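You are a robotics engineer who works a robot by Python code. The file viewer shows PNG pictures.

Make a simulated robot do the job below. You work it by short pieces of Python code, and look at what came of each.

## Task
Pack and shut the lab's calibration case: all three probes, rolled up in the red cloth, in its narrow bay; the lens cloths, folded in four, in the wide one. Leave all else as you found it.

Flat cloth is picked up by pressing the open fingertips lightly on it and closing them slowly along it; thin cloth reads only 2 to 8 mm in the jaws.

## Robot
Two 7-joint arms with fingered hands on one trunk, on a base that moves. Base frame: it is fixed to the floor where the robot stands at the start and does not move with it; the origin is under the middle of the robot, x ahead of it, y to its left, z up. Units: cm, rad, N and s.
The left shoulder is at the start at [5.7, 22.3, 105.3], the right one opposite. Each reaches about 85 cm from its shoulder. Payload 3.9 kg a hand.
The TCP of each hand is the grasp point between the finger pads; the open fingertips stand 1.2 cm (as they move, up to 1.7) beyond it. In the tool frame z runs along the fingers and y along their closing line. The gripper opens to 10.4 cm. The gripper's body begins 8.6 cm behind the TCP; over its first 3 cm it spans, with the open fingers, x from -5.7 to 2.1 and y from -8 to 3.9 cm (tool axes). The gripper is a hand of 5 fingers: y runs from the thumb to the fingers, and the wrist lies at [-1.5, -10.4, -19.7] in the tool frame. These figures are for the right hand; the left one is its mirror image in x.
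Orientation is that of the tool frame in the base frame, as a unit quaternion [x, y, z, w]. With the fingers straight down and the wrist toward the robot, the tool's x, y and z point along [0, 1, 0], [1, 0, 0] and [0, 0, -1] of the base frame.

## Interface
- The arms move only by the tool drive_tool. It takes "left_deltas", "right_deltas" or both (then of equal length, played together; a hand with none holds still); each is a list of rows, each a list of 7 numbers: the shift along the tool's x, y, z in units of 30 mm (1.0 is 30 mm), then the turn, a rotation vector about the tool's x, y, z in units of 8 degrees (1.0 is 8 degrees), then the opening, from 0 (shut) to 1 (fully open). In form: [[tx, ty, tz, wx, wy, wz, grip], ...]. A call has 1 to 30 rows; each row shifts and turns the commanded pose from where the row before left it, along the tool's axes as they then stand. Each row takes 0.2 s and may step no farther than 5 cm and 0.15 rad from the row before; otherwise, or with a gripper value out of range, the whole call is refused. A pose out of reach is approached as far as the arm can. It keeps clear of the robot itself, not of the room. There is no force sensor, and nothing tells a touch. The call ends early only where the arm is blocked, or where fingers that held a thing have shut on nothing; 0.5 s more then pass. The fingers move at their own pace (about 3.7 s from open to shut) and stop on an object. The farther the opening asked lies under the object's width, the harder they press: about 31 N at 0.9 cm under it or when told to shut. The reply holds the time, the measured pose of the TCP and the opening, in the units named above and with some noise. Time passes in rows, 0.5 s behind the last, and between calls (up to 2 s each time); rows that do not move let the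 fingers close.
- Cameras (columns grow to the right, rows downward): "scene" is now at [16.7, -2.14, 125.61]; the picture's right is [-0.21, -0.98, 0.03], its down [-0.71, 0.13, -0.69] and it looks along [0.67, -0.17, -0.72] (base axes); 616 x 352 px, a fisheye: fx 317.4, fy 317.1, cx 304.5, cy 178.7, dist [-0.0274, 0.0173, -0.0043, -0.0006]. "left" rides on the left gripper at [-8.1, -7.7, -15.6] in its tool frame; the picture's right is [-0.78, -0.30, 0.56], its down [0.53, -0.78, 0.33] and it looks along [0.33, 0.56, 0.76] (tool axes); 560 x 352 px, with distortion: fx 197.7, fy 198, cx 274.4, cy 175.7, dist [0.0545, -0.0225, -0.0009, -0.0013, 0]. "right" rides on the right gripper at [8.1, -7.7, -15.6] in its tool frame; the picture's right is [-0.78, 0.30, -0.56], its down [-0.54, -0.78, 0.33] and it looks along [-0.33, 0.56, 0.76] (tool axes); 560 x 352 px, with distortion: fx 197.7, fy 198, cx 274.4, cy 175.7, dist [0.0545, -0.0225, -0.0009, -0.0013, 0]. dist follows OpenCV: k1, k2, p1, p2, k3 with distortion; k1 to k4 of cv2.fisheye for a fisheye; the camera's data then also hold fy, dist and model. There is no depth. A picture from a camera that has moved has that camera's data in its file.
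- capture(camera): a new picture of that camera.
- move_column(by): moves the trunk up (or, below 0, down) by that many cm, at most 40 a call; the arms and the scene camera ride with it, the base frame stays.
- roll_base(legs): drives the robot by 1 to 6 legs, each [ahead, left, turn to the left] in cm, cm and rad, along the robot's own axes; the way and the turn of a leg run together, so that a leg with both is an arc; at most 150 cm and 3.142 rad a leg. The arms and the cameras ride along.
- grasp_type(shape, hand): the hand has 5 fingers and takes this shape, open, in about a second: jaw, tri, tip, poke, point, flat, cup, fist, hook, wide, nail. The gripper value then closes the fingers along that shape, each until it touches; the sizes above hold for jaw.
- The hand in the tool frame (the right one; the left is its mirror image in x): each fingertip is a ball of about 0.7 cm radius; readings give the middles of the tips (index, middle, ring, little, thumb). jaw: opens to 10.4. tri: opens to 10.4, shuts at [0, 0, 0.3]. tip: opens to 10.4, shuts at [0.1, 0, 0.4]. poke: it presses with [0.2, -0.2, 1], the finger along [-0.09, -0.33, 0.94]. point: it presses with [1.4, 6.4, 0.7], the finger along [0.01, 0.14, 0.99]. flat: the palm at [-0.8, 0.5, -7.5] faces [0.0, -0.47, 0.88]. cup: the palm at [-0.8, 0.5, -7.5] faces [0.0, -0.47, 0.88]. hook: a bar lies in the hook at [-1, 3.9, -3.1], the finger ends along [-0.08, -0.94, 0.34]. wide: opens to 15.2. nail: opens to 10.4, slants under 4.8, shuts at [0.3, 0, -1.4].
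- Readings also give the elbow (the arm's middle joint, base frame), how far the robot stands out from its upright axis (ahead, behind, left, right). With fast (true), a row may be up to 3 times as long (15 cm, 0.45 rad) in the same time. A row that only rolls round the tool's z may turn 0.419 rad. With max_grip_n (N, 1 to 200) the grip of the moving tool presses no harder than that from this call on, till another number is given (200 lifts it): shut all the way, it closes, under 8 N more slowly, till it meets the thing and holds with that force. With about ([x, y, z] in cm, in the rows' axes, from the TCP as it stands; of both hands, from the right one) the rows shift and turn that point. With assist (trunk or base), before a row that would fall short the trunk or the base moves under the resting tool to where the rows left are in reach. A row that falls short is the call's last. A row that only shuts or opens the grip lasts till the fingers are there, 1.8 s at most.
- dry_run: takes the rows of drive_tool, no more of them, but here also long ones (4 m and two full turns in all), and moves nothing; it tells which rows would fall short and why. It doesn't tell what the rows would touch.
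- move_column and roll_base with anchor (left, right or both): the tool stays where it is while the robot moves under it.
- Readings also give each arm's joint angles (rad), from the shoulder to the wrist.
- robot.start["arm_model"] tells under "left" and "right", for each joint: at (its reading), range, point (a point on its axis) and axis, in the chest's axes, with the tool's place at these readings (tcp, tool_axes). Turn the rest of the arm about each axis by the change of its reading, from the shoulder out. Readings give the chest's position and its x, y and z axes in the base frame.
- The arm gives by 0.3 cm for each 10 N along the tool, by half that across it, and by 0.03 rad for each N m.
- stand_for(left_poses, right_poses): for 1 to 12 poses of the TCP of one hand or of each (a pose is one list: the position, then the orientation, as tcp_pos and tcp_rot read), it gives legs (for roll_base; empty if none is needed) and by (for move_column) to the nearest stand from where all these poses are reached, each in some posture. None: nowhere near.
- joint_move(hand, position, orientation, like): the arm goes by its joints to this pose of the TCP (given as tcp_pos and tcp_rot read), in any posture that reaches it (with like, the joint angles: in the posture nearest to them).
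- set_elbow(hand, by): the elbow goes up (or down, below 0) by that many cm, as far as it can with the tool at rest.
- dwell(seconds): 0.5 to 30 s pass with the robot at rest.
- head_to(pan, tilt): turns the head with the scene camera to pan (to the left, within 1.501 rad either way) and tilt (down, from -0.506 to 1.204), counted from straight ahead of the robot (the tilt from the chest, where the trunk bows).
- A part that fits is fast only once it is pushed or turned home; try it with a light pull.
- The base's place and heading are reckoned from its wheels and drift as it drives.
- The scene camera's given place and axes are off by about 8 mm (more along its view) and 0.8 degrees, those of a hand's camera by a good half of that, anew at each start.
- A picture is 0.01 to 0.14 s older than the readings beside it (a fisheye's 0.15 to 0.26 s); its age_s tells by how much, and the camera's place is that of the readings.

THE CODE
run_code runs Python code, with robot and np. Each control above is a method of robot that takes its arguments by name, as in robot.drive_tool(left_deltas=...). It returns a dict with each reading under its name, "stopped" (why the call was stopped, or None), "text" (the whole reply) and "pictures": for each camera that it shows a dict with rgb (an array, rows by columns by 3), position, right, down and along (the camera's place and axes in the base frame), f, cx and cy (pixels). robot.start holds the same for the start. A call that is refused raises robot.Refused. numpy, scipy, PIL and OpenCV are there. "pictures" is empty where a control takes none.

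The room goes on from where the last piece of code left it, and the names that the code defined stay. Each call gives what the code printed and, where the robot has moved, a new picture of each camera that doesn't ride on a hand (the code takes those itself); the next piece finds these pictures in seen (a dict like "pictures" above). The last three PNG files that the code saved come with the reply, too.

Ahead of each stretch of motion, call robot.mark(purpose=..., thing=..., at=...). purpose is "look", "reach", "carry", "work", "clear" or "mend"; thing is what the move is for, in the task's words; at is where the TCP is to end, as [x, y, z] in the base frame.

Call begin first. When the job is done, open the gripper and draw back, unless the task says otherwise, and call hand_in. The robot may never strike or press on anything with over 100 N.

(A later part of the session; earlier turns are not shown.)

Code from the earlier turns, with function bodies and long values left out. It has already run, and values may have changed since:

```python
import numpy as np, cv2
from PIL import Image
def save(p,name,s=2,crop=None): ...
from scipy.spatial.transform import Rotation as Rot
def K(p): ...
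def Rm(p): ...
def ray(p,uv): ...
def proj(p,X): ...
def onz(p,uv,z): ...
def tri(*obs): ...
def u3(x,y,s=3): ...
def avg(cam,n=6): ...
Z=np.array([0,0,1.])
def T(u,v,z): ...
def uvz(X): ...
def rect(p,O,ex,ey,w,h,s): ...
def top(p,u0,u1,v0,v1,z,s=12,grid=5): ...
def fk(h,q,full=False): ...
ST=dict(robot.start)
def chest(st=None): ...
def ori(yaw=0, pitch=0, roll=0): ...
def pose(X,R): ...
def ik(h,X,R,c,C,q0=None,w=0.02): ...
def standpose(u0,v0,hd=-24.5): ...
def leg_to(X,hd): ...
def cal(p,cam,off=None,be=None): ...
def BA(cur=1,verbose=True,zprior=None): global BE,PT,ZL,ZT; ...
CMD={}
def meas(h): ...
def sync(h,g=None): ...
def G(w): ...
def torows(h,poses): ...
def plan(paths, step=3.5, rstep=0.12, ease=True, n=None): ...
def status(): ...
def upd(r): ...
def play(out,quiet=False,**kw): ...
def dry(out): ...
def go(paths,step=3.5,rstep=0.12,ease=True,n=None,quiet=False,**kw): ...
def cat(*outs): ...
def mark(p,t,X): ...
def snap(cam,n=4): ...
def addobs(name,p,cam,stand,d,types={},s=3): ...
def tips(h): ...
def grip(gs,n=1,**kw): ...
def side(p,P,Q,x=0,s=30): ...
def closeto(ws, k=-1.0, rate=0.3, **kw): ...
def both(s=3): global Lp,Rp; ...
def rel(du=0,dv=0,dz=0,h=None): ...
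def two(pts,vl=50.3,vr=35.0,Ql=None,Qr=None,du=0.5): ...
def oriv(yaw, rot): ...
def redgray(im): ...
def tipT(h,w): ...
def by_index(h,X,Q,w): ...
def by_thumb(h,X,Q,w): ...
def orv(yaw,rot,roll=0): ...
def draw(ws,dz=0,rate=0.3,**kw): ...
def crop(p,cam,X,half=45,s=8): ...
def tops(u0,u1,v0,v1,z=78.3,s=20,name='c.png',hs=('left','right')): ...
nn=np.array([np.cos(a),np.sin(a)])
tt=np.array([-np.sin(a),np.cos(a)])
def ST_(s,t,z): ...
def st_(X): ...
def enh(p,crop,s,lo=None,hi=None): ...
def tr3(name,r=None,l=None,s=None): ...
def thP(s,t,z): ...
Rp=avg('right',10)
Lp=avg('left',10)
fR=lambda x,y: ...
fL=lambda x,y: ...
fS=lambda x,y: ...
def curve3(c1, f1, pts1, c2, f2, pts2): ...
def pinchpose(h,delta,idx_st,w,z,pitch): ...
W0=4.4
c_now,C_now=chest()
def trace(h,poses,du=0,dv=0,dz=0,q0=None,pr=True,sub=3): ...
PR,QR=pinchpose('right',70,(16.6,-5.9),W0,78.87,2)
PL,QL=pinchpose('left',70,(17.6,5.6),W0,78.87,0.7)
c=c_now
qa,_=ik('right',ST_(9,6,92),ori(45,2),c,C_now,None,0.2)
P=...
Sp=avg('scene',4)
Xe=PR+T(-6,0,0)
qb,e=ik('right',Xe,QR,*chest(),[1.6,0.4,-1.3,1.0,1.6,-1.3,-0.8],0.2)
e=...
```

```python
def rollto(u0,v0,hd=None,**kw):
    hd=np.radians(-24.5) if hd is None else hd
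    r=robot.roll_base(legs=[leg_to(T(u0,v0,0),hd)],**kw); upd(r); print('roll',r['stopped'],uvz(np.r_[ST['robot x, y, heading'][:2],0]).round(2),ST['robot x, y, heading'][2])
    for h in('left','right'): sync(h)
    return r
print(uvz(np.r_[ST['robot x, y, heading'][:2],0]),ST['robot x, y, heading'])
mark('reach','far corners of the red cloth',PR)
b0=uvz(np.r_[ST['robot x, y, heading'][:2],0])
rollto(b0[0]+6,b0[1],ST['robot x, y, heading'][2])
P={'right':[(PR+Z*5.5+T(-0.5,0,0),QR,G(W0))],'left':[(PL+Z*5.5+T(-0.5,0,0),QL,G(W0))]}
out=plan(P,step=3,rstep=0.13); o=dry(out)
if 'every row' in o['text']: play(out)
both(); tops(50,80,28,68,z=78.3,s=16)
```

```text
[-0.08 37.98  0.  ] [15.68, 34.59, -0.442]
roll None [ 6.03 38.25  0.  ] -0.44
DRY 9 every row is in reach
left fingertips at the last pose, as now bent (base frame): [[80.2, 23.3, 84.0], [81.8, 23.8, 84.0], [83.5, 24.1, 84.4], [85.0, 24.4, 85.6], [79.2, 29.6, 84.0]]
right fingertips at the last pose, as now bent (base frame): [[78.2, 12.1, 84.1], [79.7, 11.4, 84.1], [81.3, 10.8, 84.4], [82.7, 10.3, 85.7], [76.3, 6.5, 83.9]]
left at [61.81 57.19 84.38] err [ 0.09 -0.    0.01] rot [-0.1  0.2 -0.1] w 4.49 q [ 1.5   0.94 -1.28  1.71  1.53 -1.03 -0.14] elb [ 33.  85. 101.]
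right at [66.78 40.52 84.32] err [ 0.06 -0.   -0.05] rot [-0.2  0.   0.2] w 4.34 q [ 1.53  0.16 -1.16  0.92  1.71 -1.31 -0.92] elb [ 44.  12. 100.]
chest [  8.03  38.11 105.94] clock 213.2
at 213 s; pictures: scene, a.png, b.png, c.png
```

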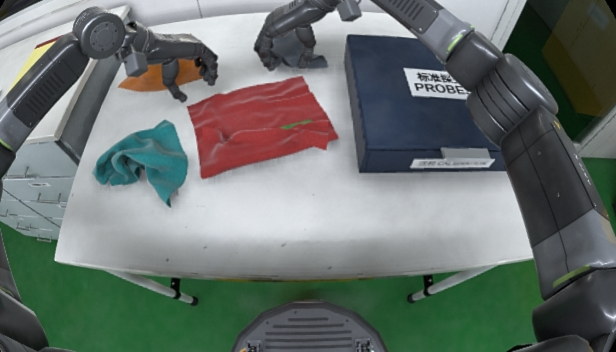

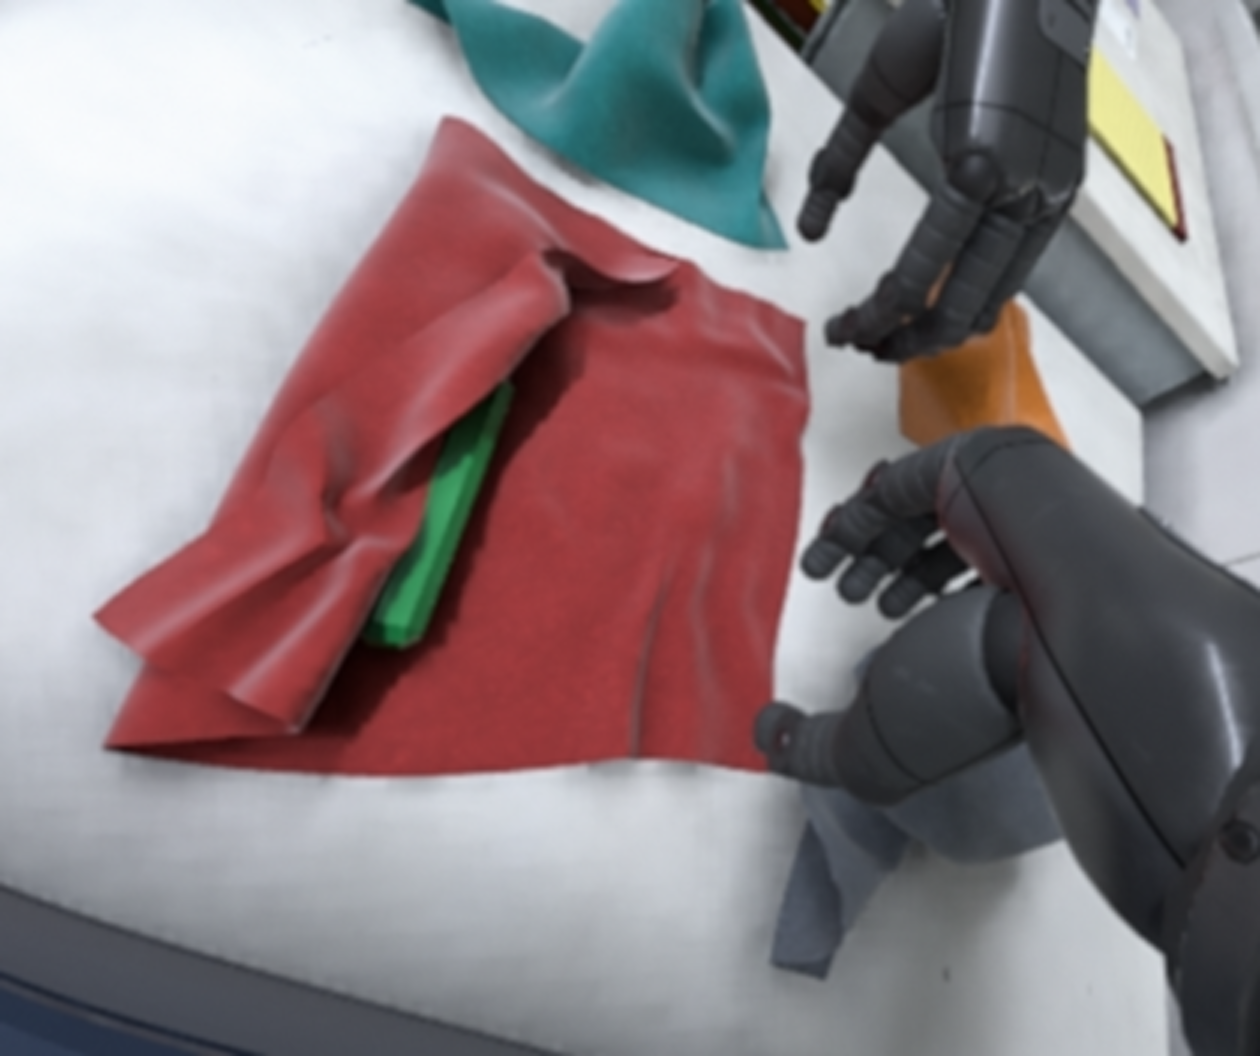

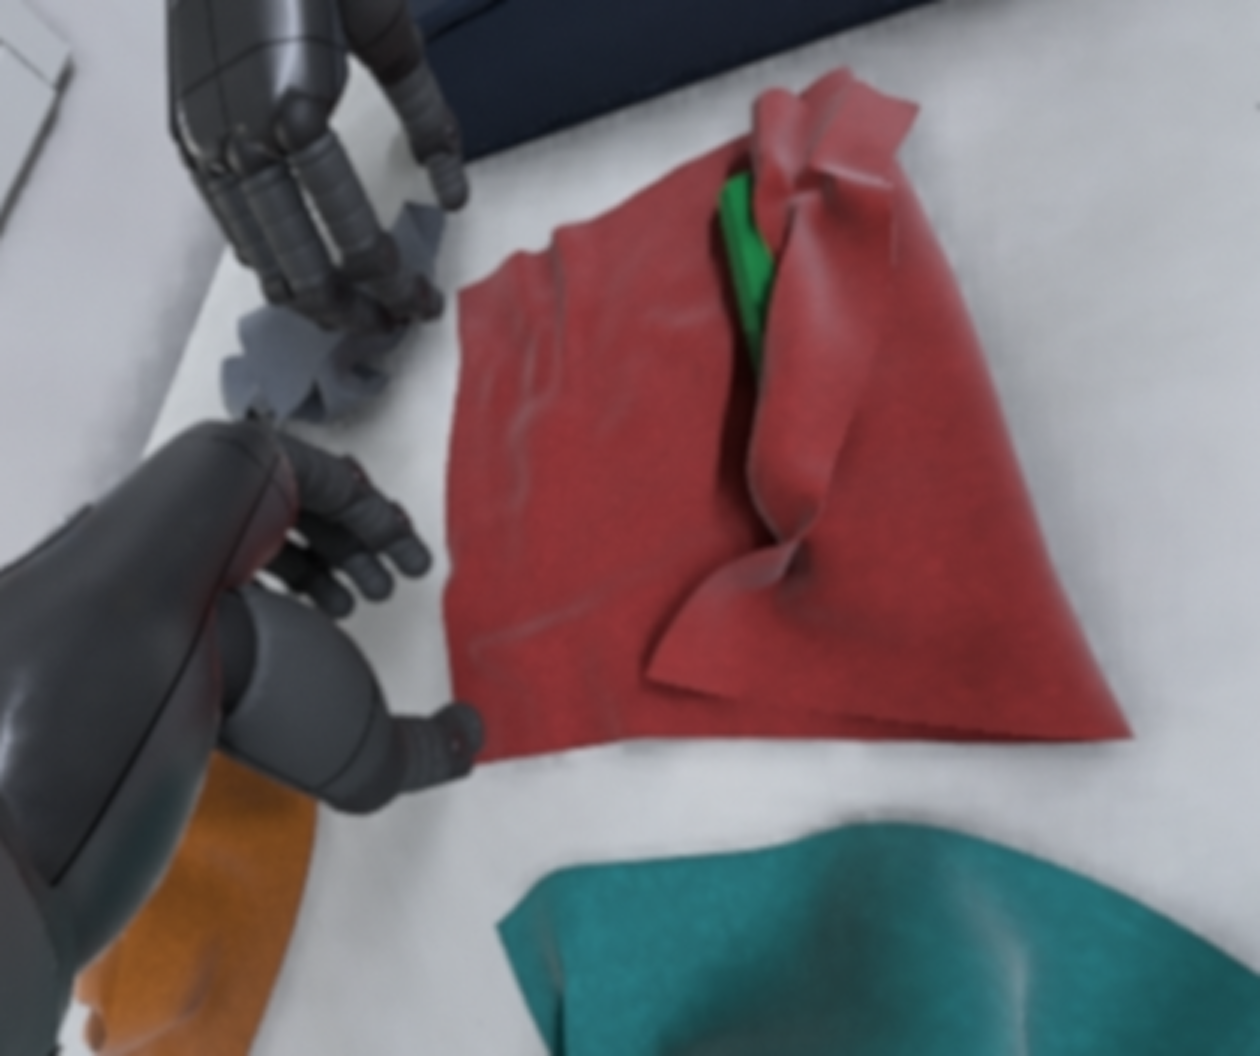

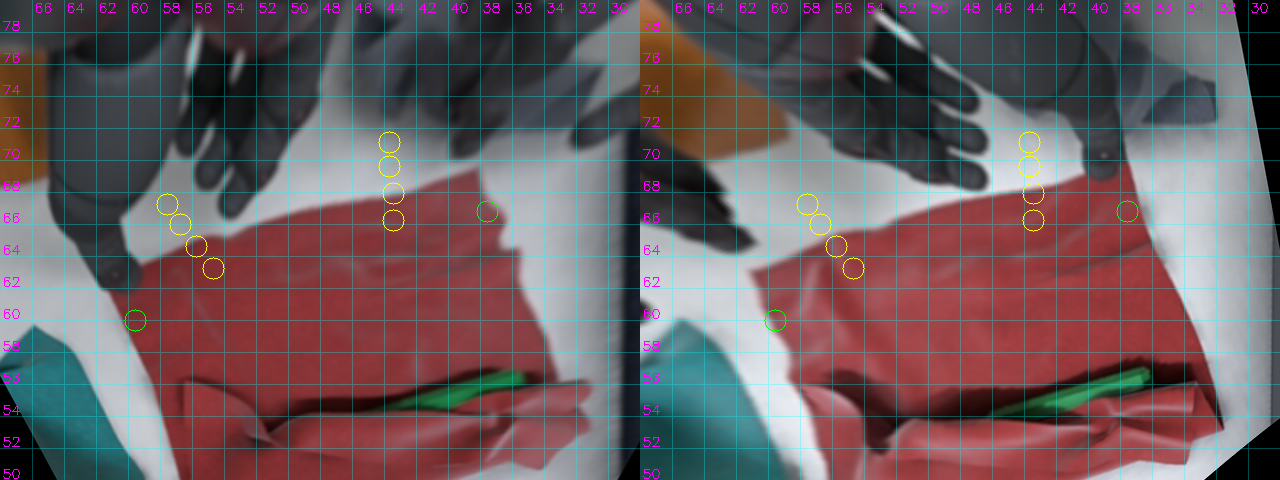

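```python
PR2=PR+T(-0.2,0.2,0); PL2=PL+T(0,-0.3,0)
out=plan({'right':[(PR2+Z*1.5,None,None),(PR2,None,None),(PR2+QR[:,1]*2.2,None,0)],'left':[(PL2+Z*1.5,None,None),(PL2,None,None),(PL2+QL[:,1]*2.2,None,0)]},step=1.2); o=dry(out)
if 'every row' in o['text']:
    go({'right':[(PR2+Z*1.5,None,None),(PR2,None,None)],'left':[(PL2+Z*1.5,None,None),(PL2,None,None)]},step=1.2,max_grip_n=15)
    print(st_(tips('right')).round(2),st_(tips('left')).round(2))
    both()
```

```text
DRY 8 every row is in reach
left fingertips at the last pose, as now bent (base frame): [[81.1, 20.9, 78.5], [82.7, 21.4, 78.5], [84.4, 21.7, 78.8], [85.9, 21.9, 80.1], [80.1, 26.7, 78.6]]
right fingertips at the last pose, as now bent (base frame): [[79.5, 14.2, 78.6], [81.0, 13.5, 78.6], [82.6, 12.8, 78.9], [84.0, 12.3, 80.2], [77.6, 8.5, 78.5]]
left at [62.2  56.91 79.24] err [-0.02  0.02  0.37] rot [-0.1 -0.1  0. ] w 4.49 q [ 1.4   0.92 -1.3   1.67  1.48 -0.94 -0.17] elb [33. 85. 99.]
right at [67.01 40.78 79.34] err [-0.    0.06  0.47] rot [-0.3 -0.2  0.2] w 4.38 q [ 1.47  0.13 -1.2   0.86  1.71 -1.24 -1.  ] elb [43. 13. 98.]
chest [  7.85  38.09 105.84] clock 214.7
[[ 16.53  -5.6   78.96]
 [ 18.08  -6.22  79.05]
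 [ 19.77  -6.57  79.28]
 [ 21.18  -7.07  80.63]
 [ 15.02 -11.33  78.95]] [[17.51  5.4  78.89]
 [19.15  5.94 78.8 ]
 [20.78  6.41 79.22]
 [22.24  6.77 80.55]
 [16.14 11.08 78.96]]
at 215 s; pictures: scene, a.png, b.png
```

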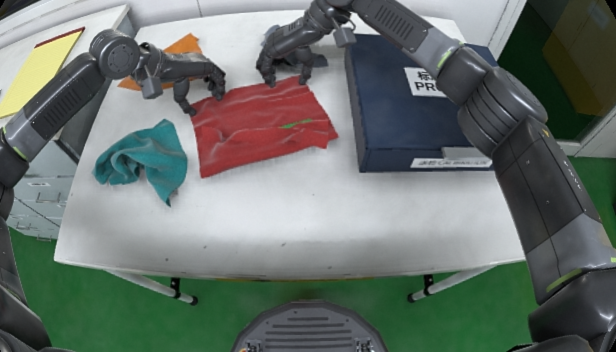

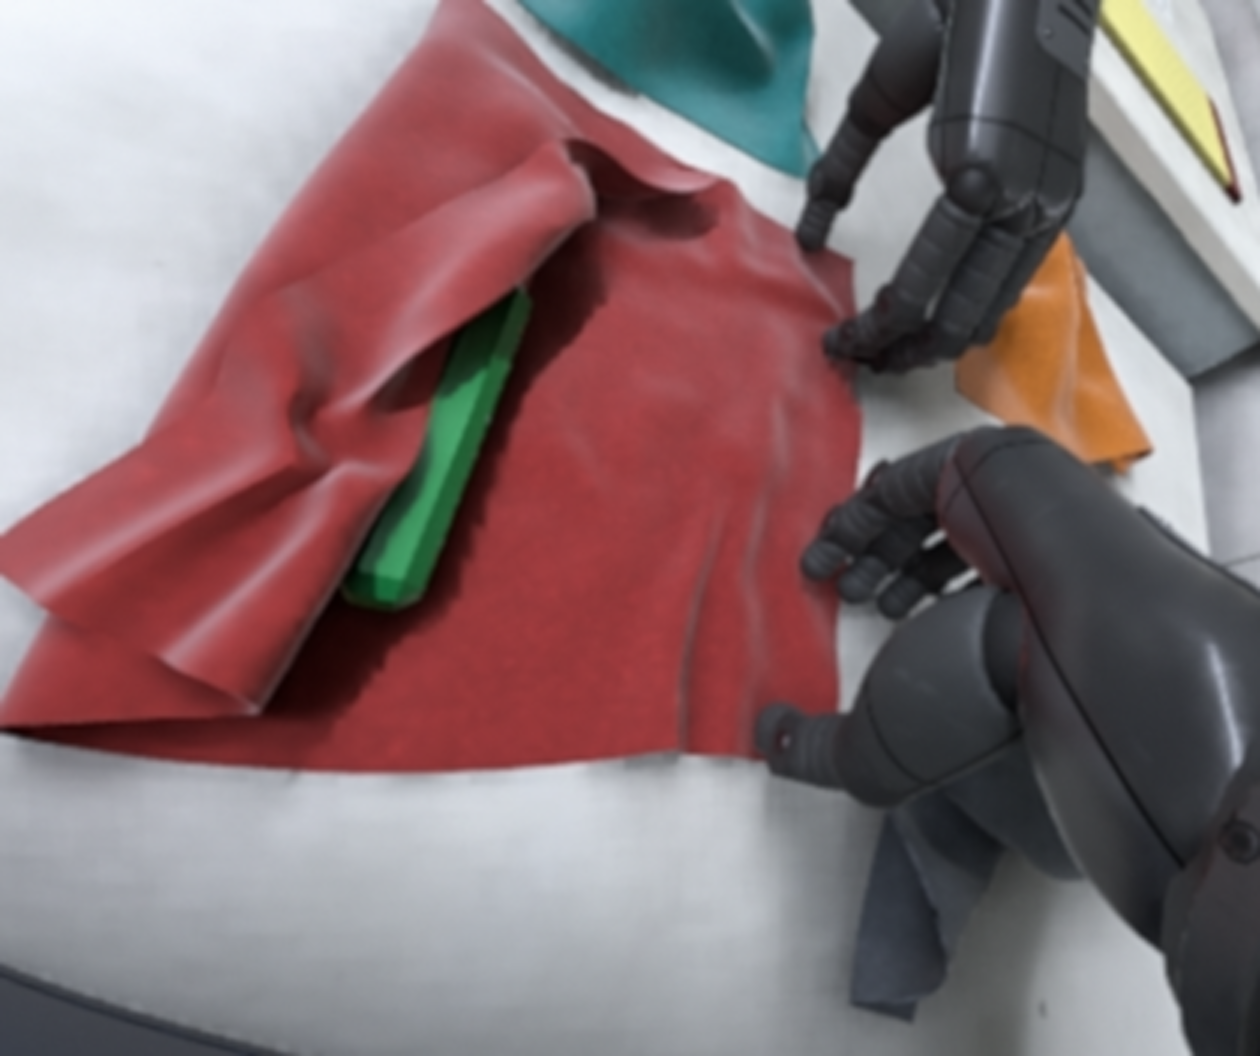

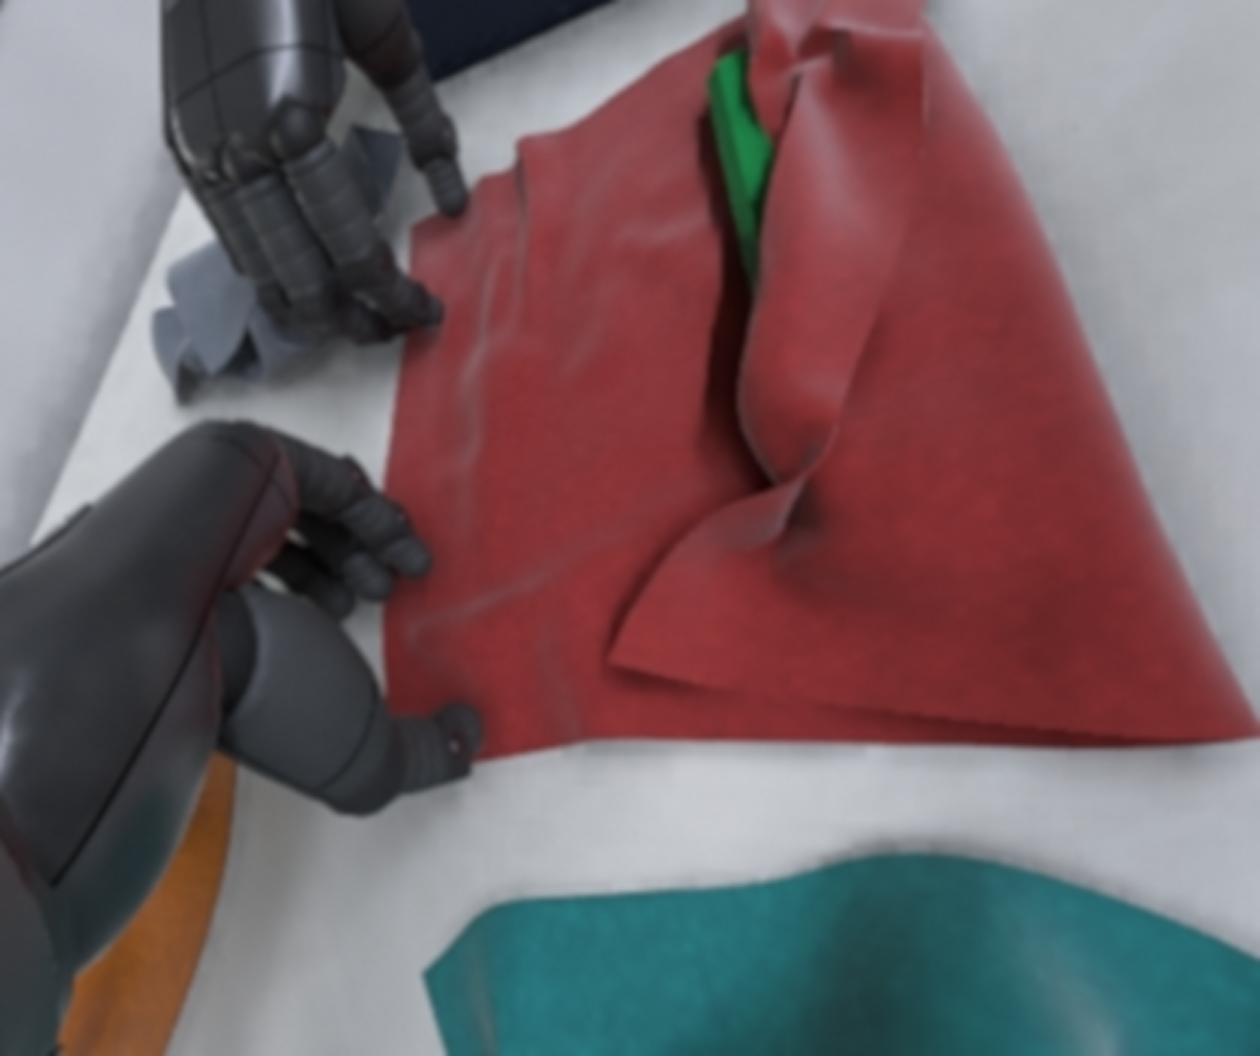

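```python
mark('work','pinch the far corners of the red cloth',PR2+QR[:,1]*2.2)
closeto({'left':0.0,'right':0.0},k=1,rate=0.3,quiet=True)
grip({'left':0,'right':0},n=2)
both()
```

```text
left at [63.7  55.19 79.14] err [ 0.07 -0.02  0.27] rot [-0.4 -0.   0. ] w 0.47 q [ 1.43  0.85 -1.33  1.61  1.47 -0.93 -0.16] elb [34. 83. 99.]
right at [67.12 43.03 79.12] err [0.1  0.11 0.25] rot [ 0.3 -0.2  0.1] w 0.82 q [ 1.48  0.08 -1.2   0.81  1.7  -1.23 -1.  ] elb [43. 15. 98.]
chest [  7.94  38.08 105.83] clock 219.0
at 219 s; pictures: scene, a.png, b.png
```

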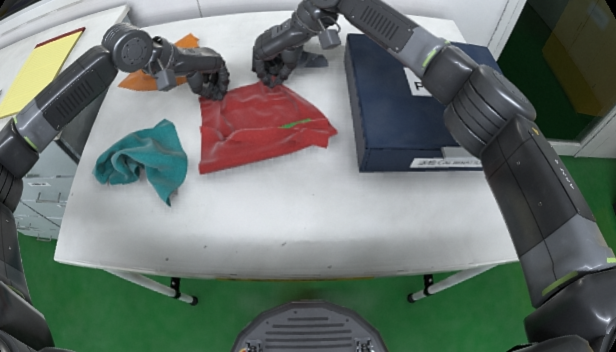

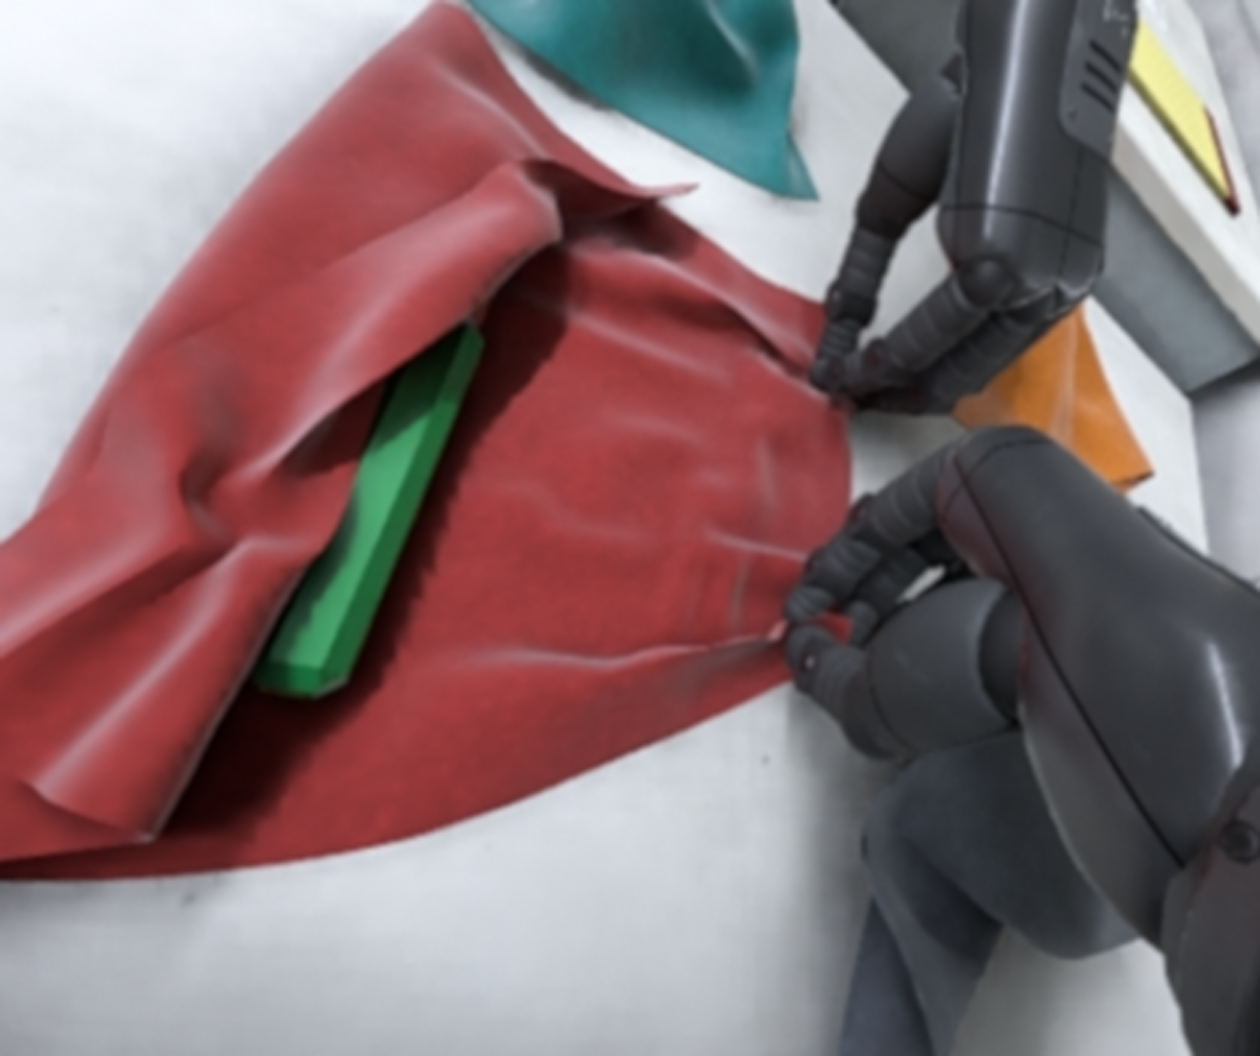

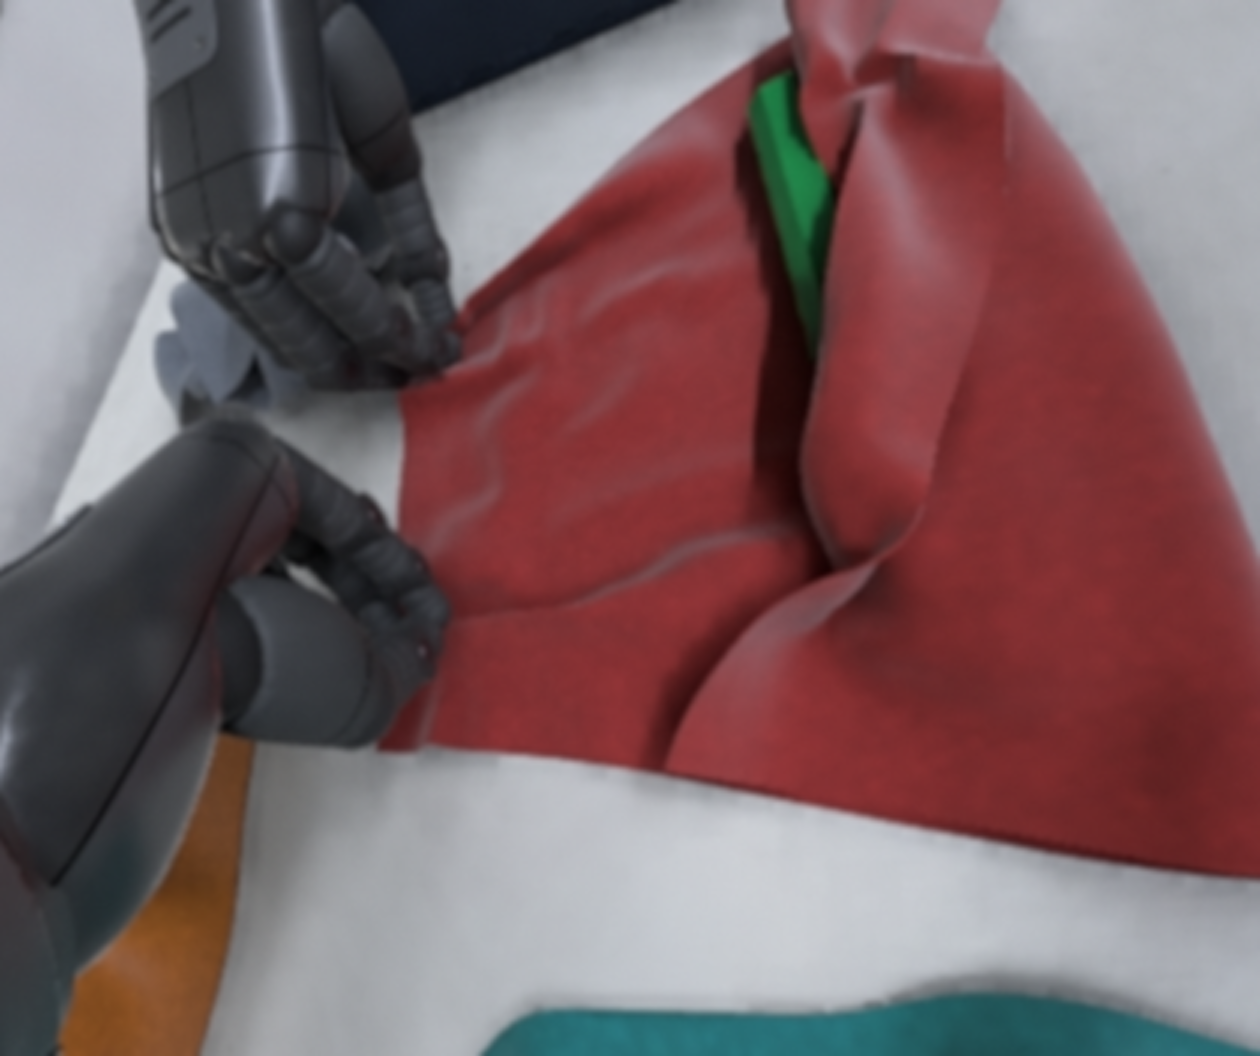

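```python
def topst(p,s0,s1,t0,t1,z,sc=20,grid=2):
    n3=T(nn[0],nn[1],0); t3=T(tt[0],tt[1],0)
    im=rect(p,ST_(s1,t1,z),-t3,-n3,t1-t0,s1-s0,sc).copy(); ov=im.copy()
    for s in np.arange(np.ceil(s0/grid)*grid,s1,grid):
        y=int(round((s1-s)*sc)); cv2.line(ov,(0,y),(im.shape[1],y),(0,255,255),1)
        for I in(im,ov): cv2.putText(I,'%g'%s,(2,y-2),0,0.45,(255,0,255),1)
    for t in np.arange(np.ceil(t0/grid)*grid,t1,grid):
        x=int(round((t1-t)*sc)); cv2.line(ov,(x,0),(x,im.shape[0]),(0,255,255),1)
        for I in(im,ov): cv2.putText(I,'%g'%t,(x+2,12),0,0.45,(255,0,255),1)
    return cv2.addWeighted(im,0.75,ov,0.25,0)
def topsst(s0,s1,t0,t1,z,sc=20,name='c.png',ps=None):
    ims=[]
    for p,c in (ps or ((Lp,'left'),(Rp,'right'))):
        im=topst(cal(p,c),s0,s1,t0,t1,z,sc)
        for h in('left','right'):
            for i,t in enumerate(st_(tips(h))): cv2.circle(im,(int((t1-t[1])*sc),int((s1-t[0])*sc)),int(0.7*sc),(255,255,0) if i<4 else (0,255,0),1)
        ims.append(im)
    Image.fromarray(np.hstack(ims)).save(name)
topsst(-4,22,-15,15,79.0,22)
print(st_(CMD['left'][0]),st_(CMD['right'][0]))
t3=T(tt[0],tt[1],0)
def rotT(deg,Q): return Rot.from_rotvec(-t3*np.radians(deg)).as_matrix()@Q
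c_now,C_now=chest()
for rot in(20,30,40):
    print(rot,trace('left',[(CMD['left'][0],QL),(ST_(-1,6.2,80),rotT(rot,QL))]),trace('right',[(CMD['right'][0],QR),(ST_(-1,-6.4,80),rotT(rot,QR))]))
```

```text
[17.82  6.19 78.87] [16.8  -6.52 78.87]
   left [64. 55. 79.] [ 1.43  0.85 -1.33  1.61  1.46 -0.93 -0.16] err 0.00
   left [46. 49. 80.] [ 1.19  0.94 -1.34  2.5   0.5  -1.23  0.6 ] err 0.00
   right [67. 43. 79.] [ 1.47  0.07 -1.2   0.8   1.7  -1.23 -1.01] err 0.00
   right [50. 37. 80.] [ 1.19  0.69 -1.19  2.06  1.22 -0.91 -0.45] err 0.00
20 (np.float64(0.0), np.float64(0.02)) (np.float64(0.0), np.float64(0.45))
   left [64. 55. 79.] [ 1.43  0.85 -1.33  1.61  1.46 -0.93 -0.16] err 0.00
   left [46. 49. 80.] [ 1.09  0.88 -1.34  2.5   0.28 -1.3   0.55] err 1.31
   right [67. 43. 79.] [ 1.47  0.07 -1.2   0.8   1.7  -1.23 -1.01] err 0.00
   right [50. 37. 80.] [ 1.07  0.74 -1.14  2.15  1.02 -0.81 -0.47] err 0.00
30 (np.float64(1.31), np.float64(0.01)) (np.float64(0.0), np.float64(0.37))
   left [64. 55. 79.] [ 1.43  0.85 -1.33  1.61  1.46 -0.93 -0.16] err 0.00
   left [46. 49. 80.] [ 0.94  0.82 -1.36  2.5  -0.06 -1.36  0.48] err 2.06
   right [67. 43. 79.] [ 1.47  0.07 -1.2   0.8   1.7  -1.23 -1.01] err 0.00
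   right [50. 37. 80.] [ 0.91  0.76 -1.07  2.21  0.83 -0.71 -0.52] err 0.00
40 (np.float64(2.06), np.float64(0.01)) (np.float64(0.0), np.float64(0.31))
at 219 s; pictures: c.png
```

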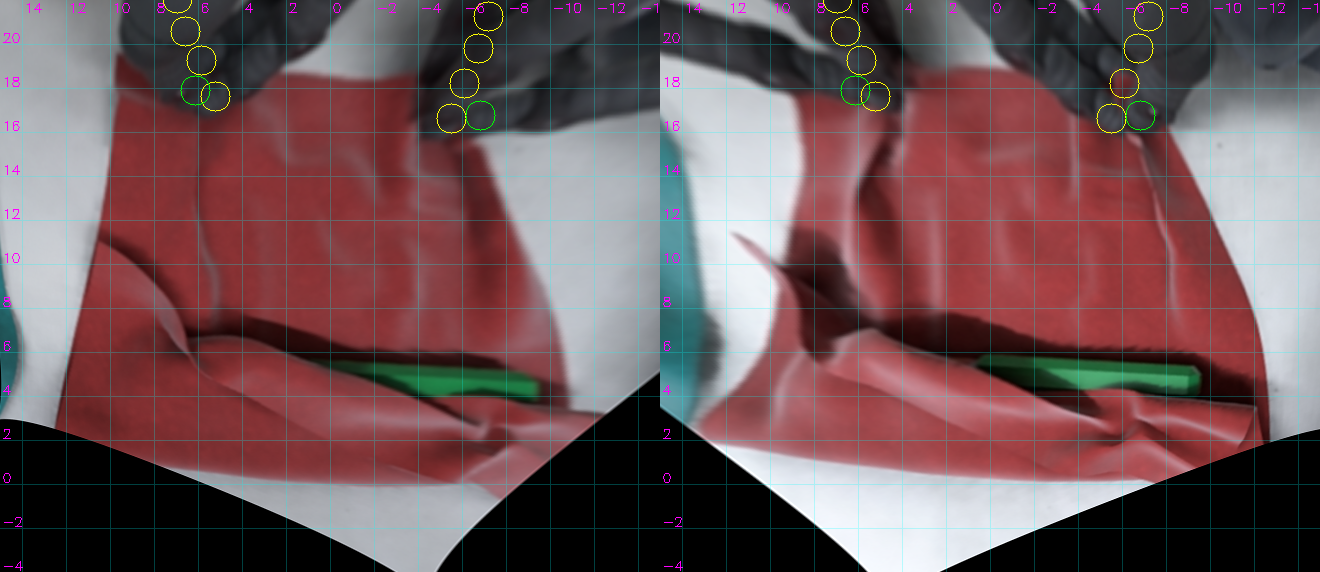

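```python
arc=[(15.4,82.6,3),(12.6,86.3,8),(8.6,88.2,14),(4.6,87.9,20),(1.2,85.8,27),(-1.0,83.0,32),(-1.9,81.0,35)]
P={'right':[(ST_(s,-6.52,z),rotT(r_,QR),None) for s,z,r_ in arc],
   'left':[(ST_(s+0.9,6.19,z),rotT(r_*0.72,ori(-50-r_*0.35,0.7)),None) for s,z,r_ in arc]}
out=plan(P,step=1.7); o=dry(out)
print(trace('left',[(CMD['left'][0],QL)]+[(p,q) for p,q,_ in P['left']],pr=False))
if 'every row' in o['text']:
    mark('work','roll the tail of the red cloth over the probes',P['right'][-1][0])
    play(out); both(); topsst(-8,14,-15,15,79.5,22)
```

```text
DRY 19 every row is in reach
left fingertips at the last pose, as now bent (base frame): [[61.7, 24.4, 80.6], [63.2, 24.6, 81.4], [64.6, 24.9, 82.1], [65.5, 24.9, 84.0], [62.1, 25.3, 81.0]]
right fingertips at the last pose, as now bent (base frame): [[60.2, 13.8, 80.5], [61.4, 13.1, 81.5], [62.5, 12.2, 82.4], [62.9, 11.8, 84.3], [60.0, 12.5, 80.7]]
(np.float64(0.0), np.float64(0.02))
STOPPED stopped in row 6 (left hand): the held thing left the tool; the commanded pose is now the measured one
clock: 220.6
left_tcp_pos: [78.31, 24.04, 84.45]
left_tcp_rot: [0.992, 0.119, 0.032, 0.013]
left_gripper_width: 0.0
left_shape: jaw
left_fingertips: [[-0.64, 0.57, 0.48], [1.08, 0.46, 0.31], [2.81, 0.4, 0.18], [4.32, 0.67, -1.12], [0.03, -0.18, 0.19]]
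left_joint angles: [1.501, 0.908, -1.293, 1.791, 1.419, -1.009, -0.056]
left_elbow: [65.5, 63.2, 100.7]
right_tcp_pos: [76.39, 11.47, 84.24]
right_tcp_rot: [0.211, 0.976, 0.025, 0.048]
right_gripper_width: 0.77
right_shape: jaw
right_fingertips: [[0.6, 0.91, 0.31], [-1.07, 0.7, 0.22], [-2.76, 0.52, 0.15], [-4.3, 0.81, -1.14], [0.09, -0.27, -0.07]
left at [61.29 54.35 84.45] err [0. 0. 0.] rot [0. 0. 0.] w 0.0 q [ 1.5   0.91 -1.29  1.79  1.42 -1.01 -0.06] elb [ 33.  85. 101.]
right at [64.76 42.12 84.24] err [0. 0. 0.] rot [0. 0. 0.] w 0.77 q [ 1.51  0.24 -1.21  1.16  1.68 -1.18 -0.81] elb [43.  9. 99.]
chest [  8.06  38.1  105.82] clock 220.6
at 221 s; pictures: scene, a.png, b.png, c.png
```

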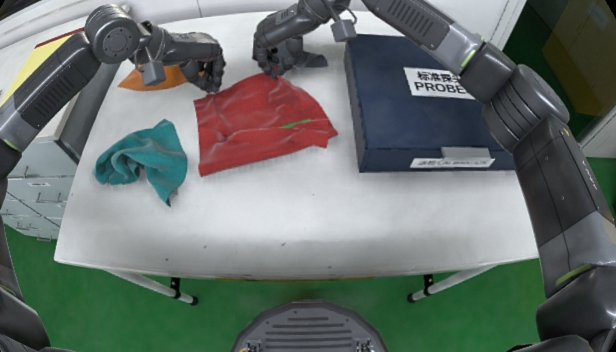

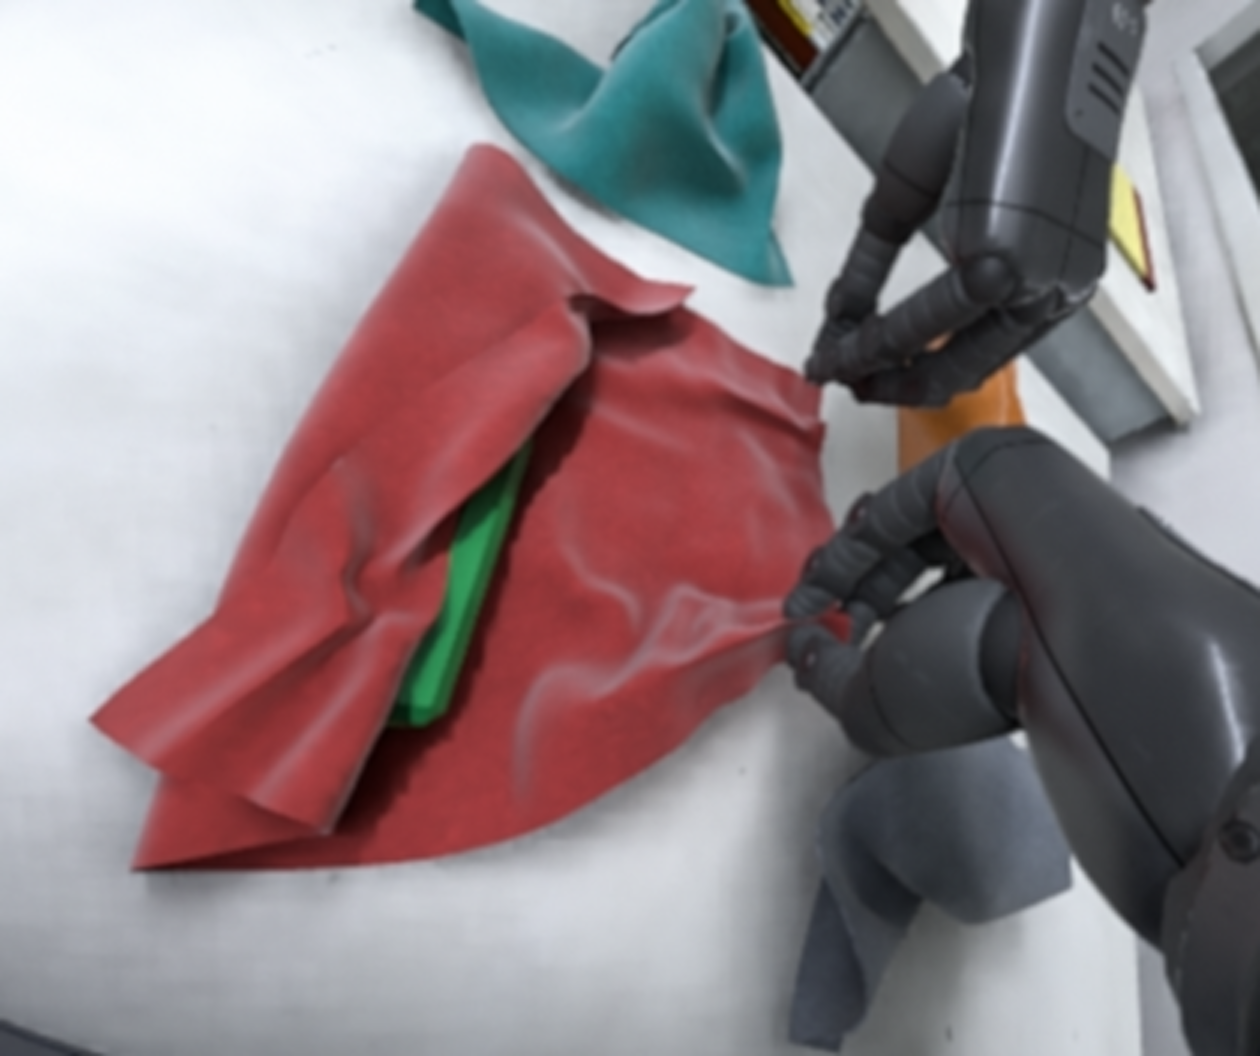

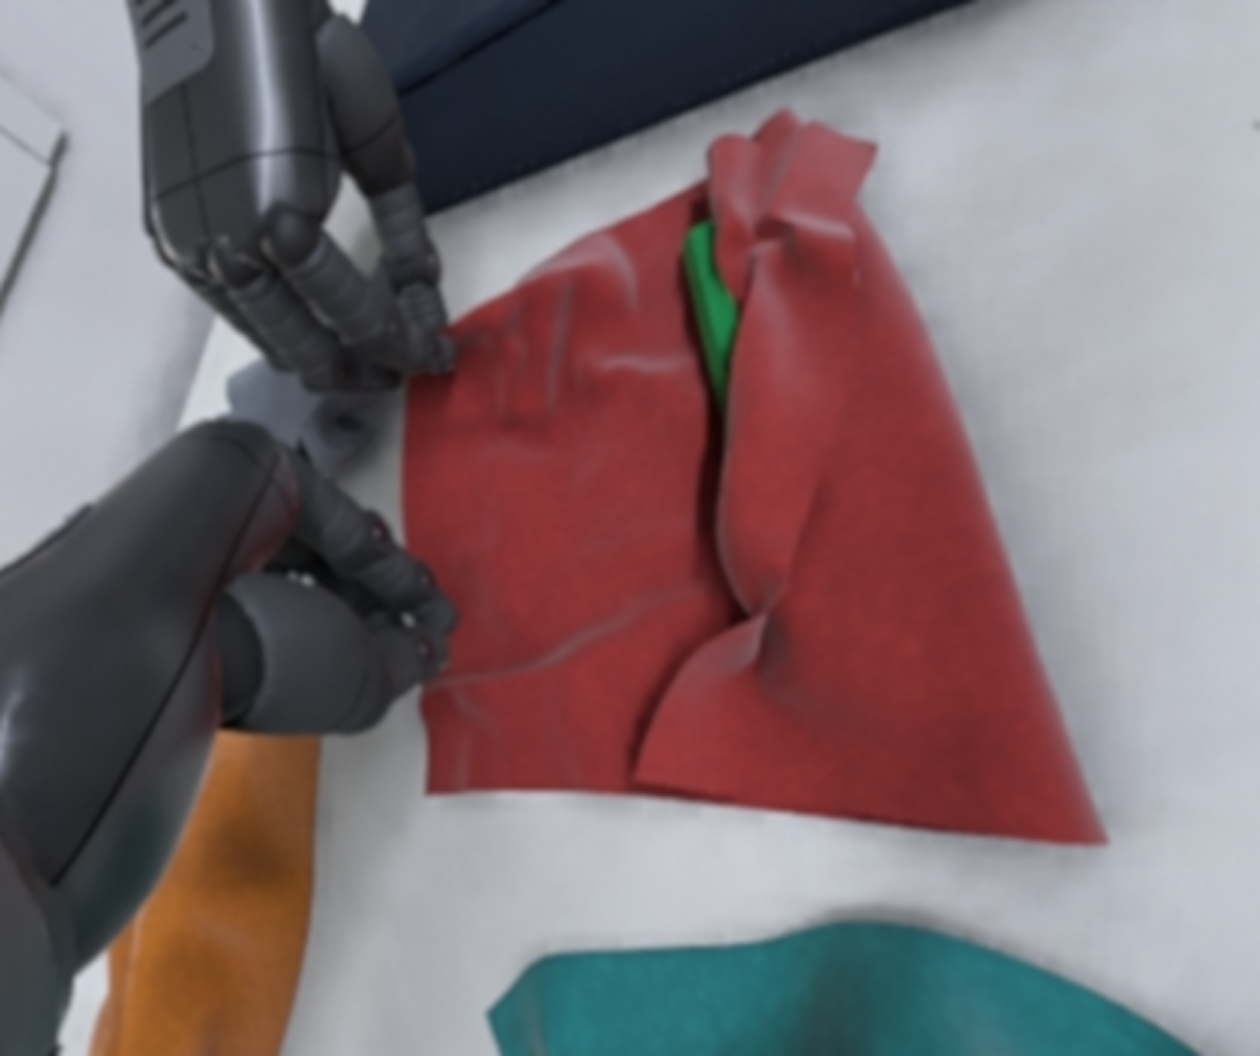

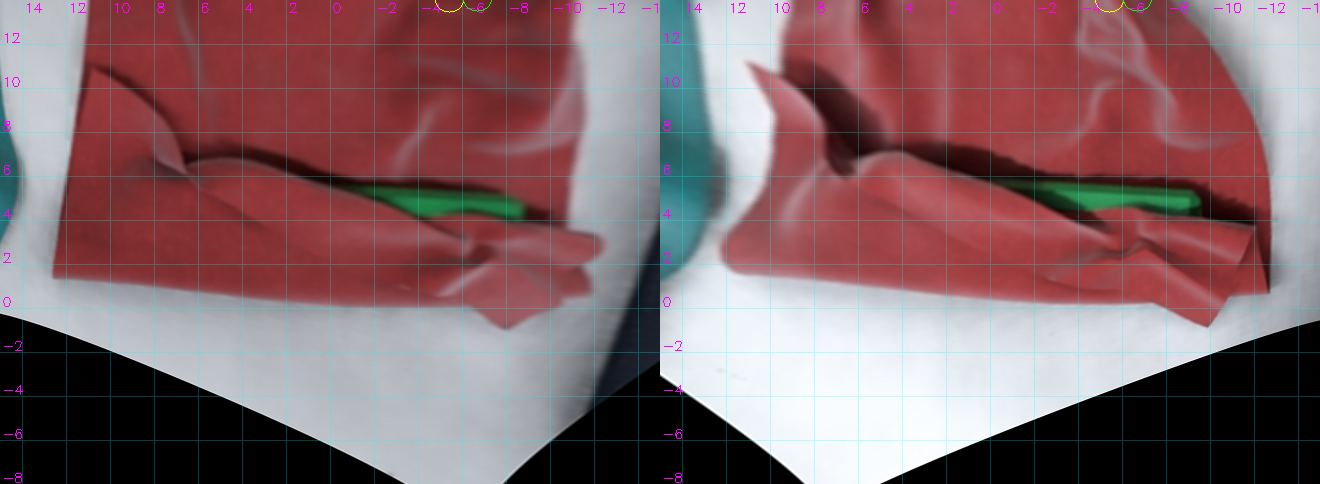

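```python
topsst(6,24,-10,15,78.3,26)
print(st_(CMD['left'][0]),st_(CMD['right'][0]),CMD['left'][2],CMD['right'][2])
```

```text
[15.33  6.18 84.45] [14.4  -6.5  84.24] 0.0 0.0
at 221 s; pictures: c.png
```

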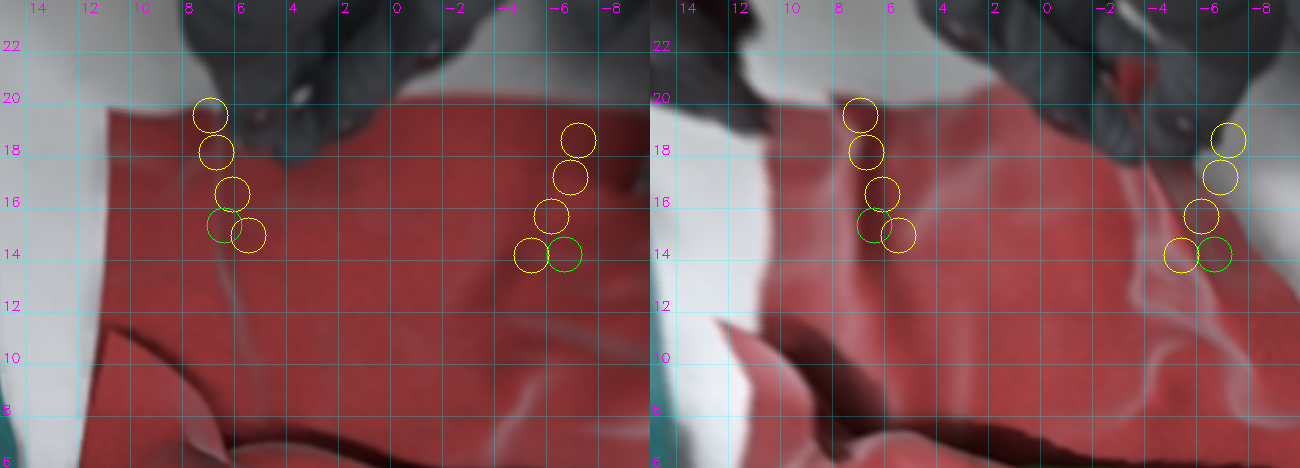

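```python
QL2=ori(-60,2.2); PL3=ST_(18.05,7.05,78.87); QR2=ori(90,20)
P={'left':[(ST_(16.8,7.0,83.8),None,G(2.2)),(PL3+Z*3.2,QL2,G(W0)),(PL3+Z*1.2,None,None),(PL3,None,None)],
   'right':[(ST_(14.9,-6.7,83.2),ori(90,10),None),(ST_(15.4,-6.8,81.8),QR2,None),(ST_(15.6,-6.8,81.0),None,None),(ST_(15.6,-6.8,80.9),None,None)]}
out=plan(P,step=1.0,n=12)
Pe=PL3+QL2[:,1]*2.2*np.array([1,1,0])-T(nn[0],nn[1],0)*1.0
o2={'left':out['left']+[(Pe,QL2,0)],'right':out['right']+[out['right'][-1]]}
o=dry(o2)
if 'every row' in o['text']:
    mark('mend','far left corner of the red cloth',PL3)
    play(out); print(st_(tips('left')).round(2)); both()
```

```text
DRY 13 every row is in reach
left fingertips at the last pose, as now bent (base frame): [[79.8, 21.9, 78.4], [81.4, 22.2, 78.5], [83.1, 22.5, 78.8], [84.6, 22.5, 80.1], [80.4, 22.8, 78.7]]
right fingertips at the last pose, as now bent (base frame): [[77.3, 12.2, 80.9], [78.8, 11.3, 81.0], [80.2, 10.4, 81.0], [81.5, 9.6, 82.3], [77.3, 10.8, 80.8]]
left at [63.56 56.08 79.32] err [ 0.01 -0.02  0.45] rot [ 0.1 -0.4  0. ] w 4.49 q [ 1.39  0.85 -1.26  1.55  1.63 -0.98 -0.47] elb [34. 83. 98.]
right at [65.95 42.15 80.9 ] err [-0.04 -0.09  0.  ] rot [ 0.  -0.   0.1] w 0.75 q [ 1.33  0.23 -1.04  0.99  1.86 -1.14 -1.11] elb [42. 10. 94.]
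chest [  7.94  38.06 105.85] clock 223.5
[[18.02  4.1  79.03]
 [19.66  4.37 79.  ]
 [21.35  4.56 79.39]
 [22.82  4.77 80.67]
 [17.54 10.09 78.88]]
at 223 s; pictures: scene, a.png, b.png
```

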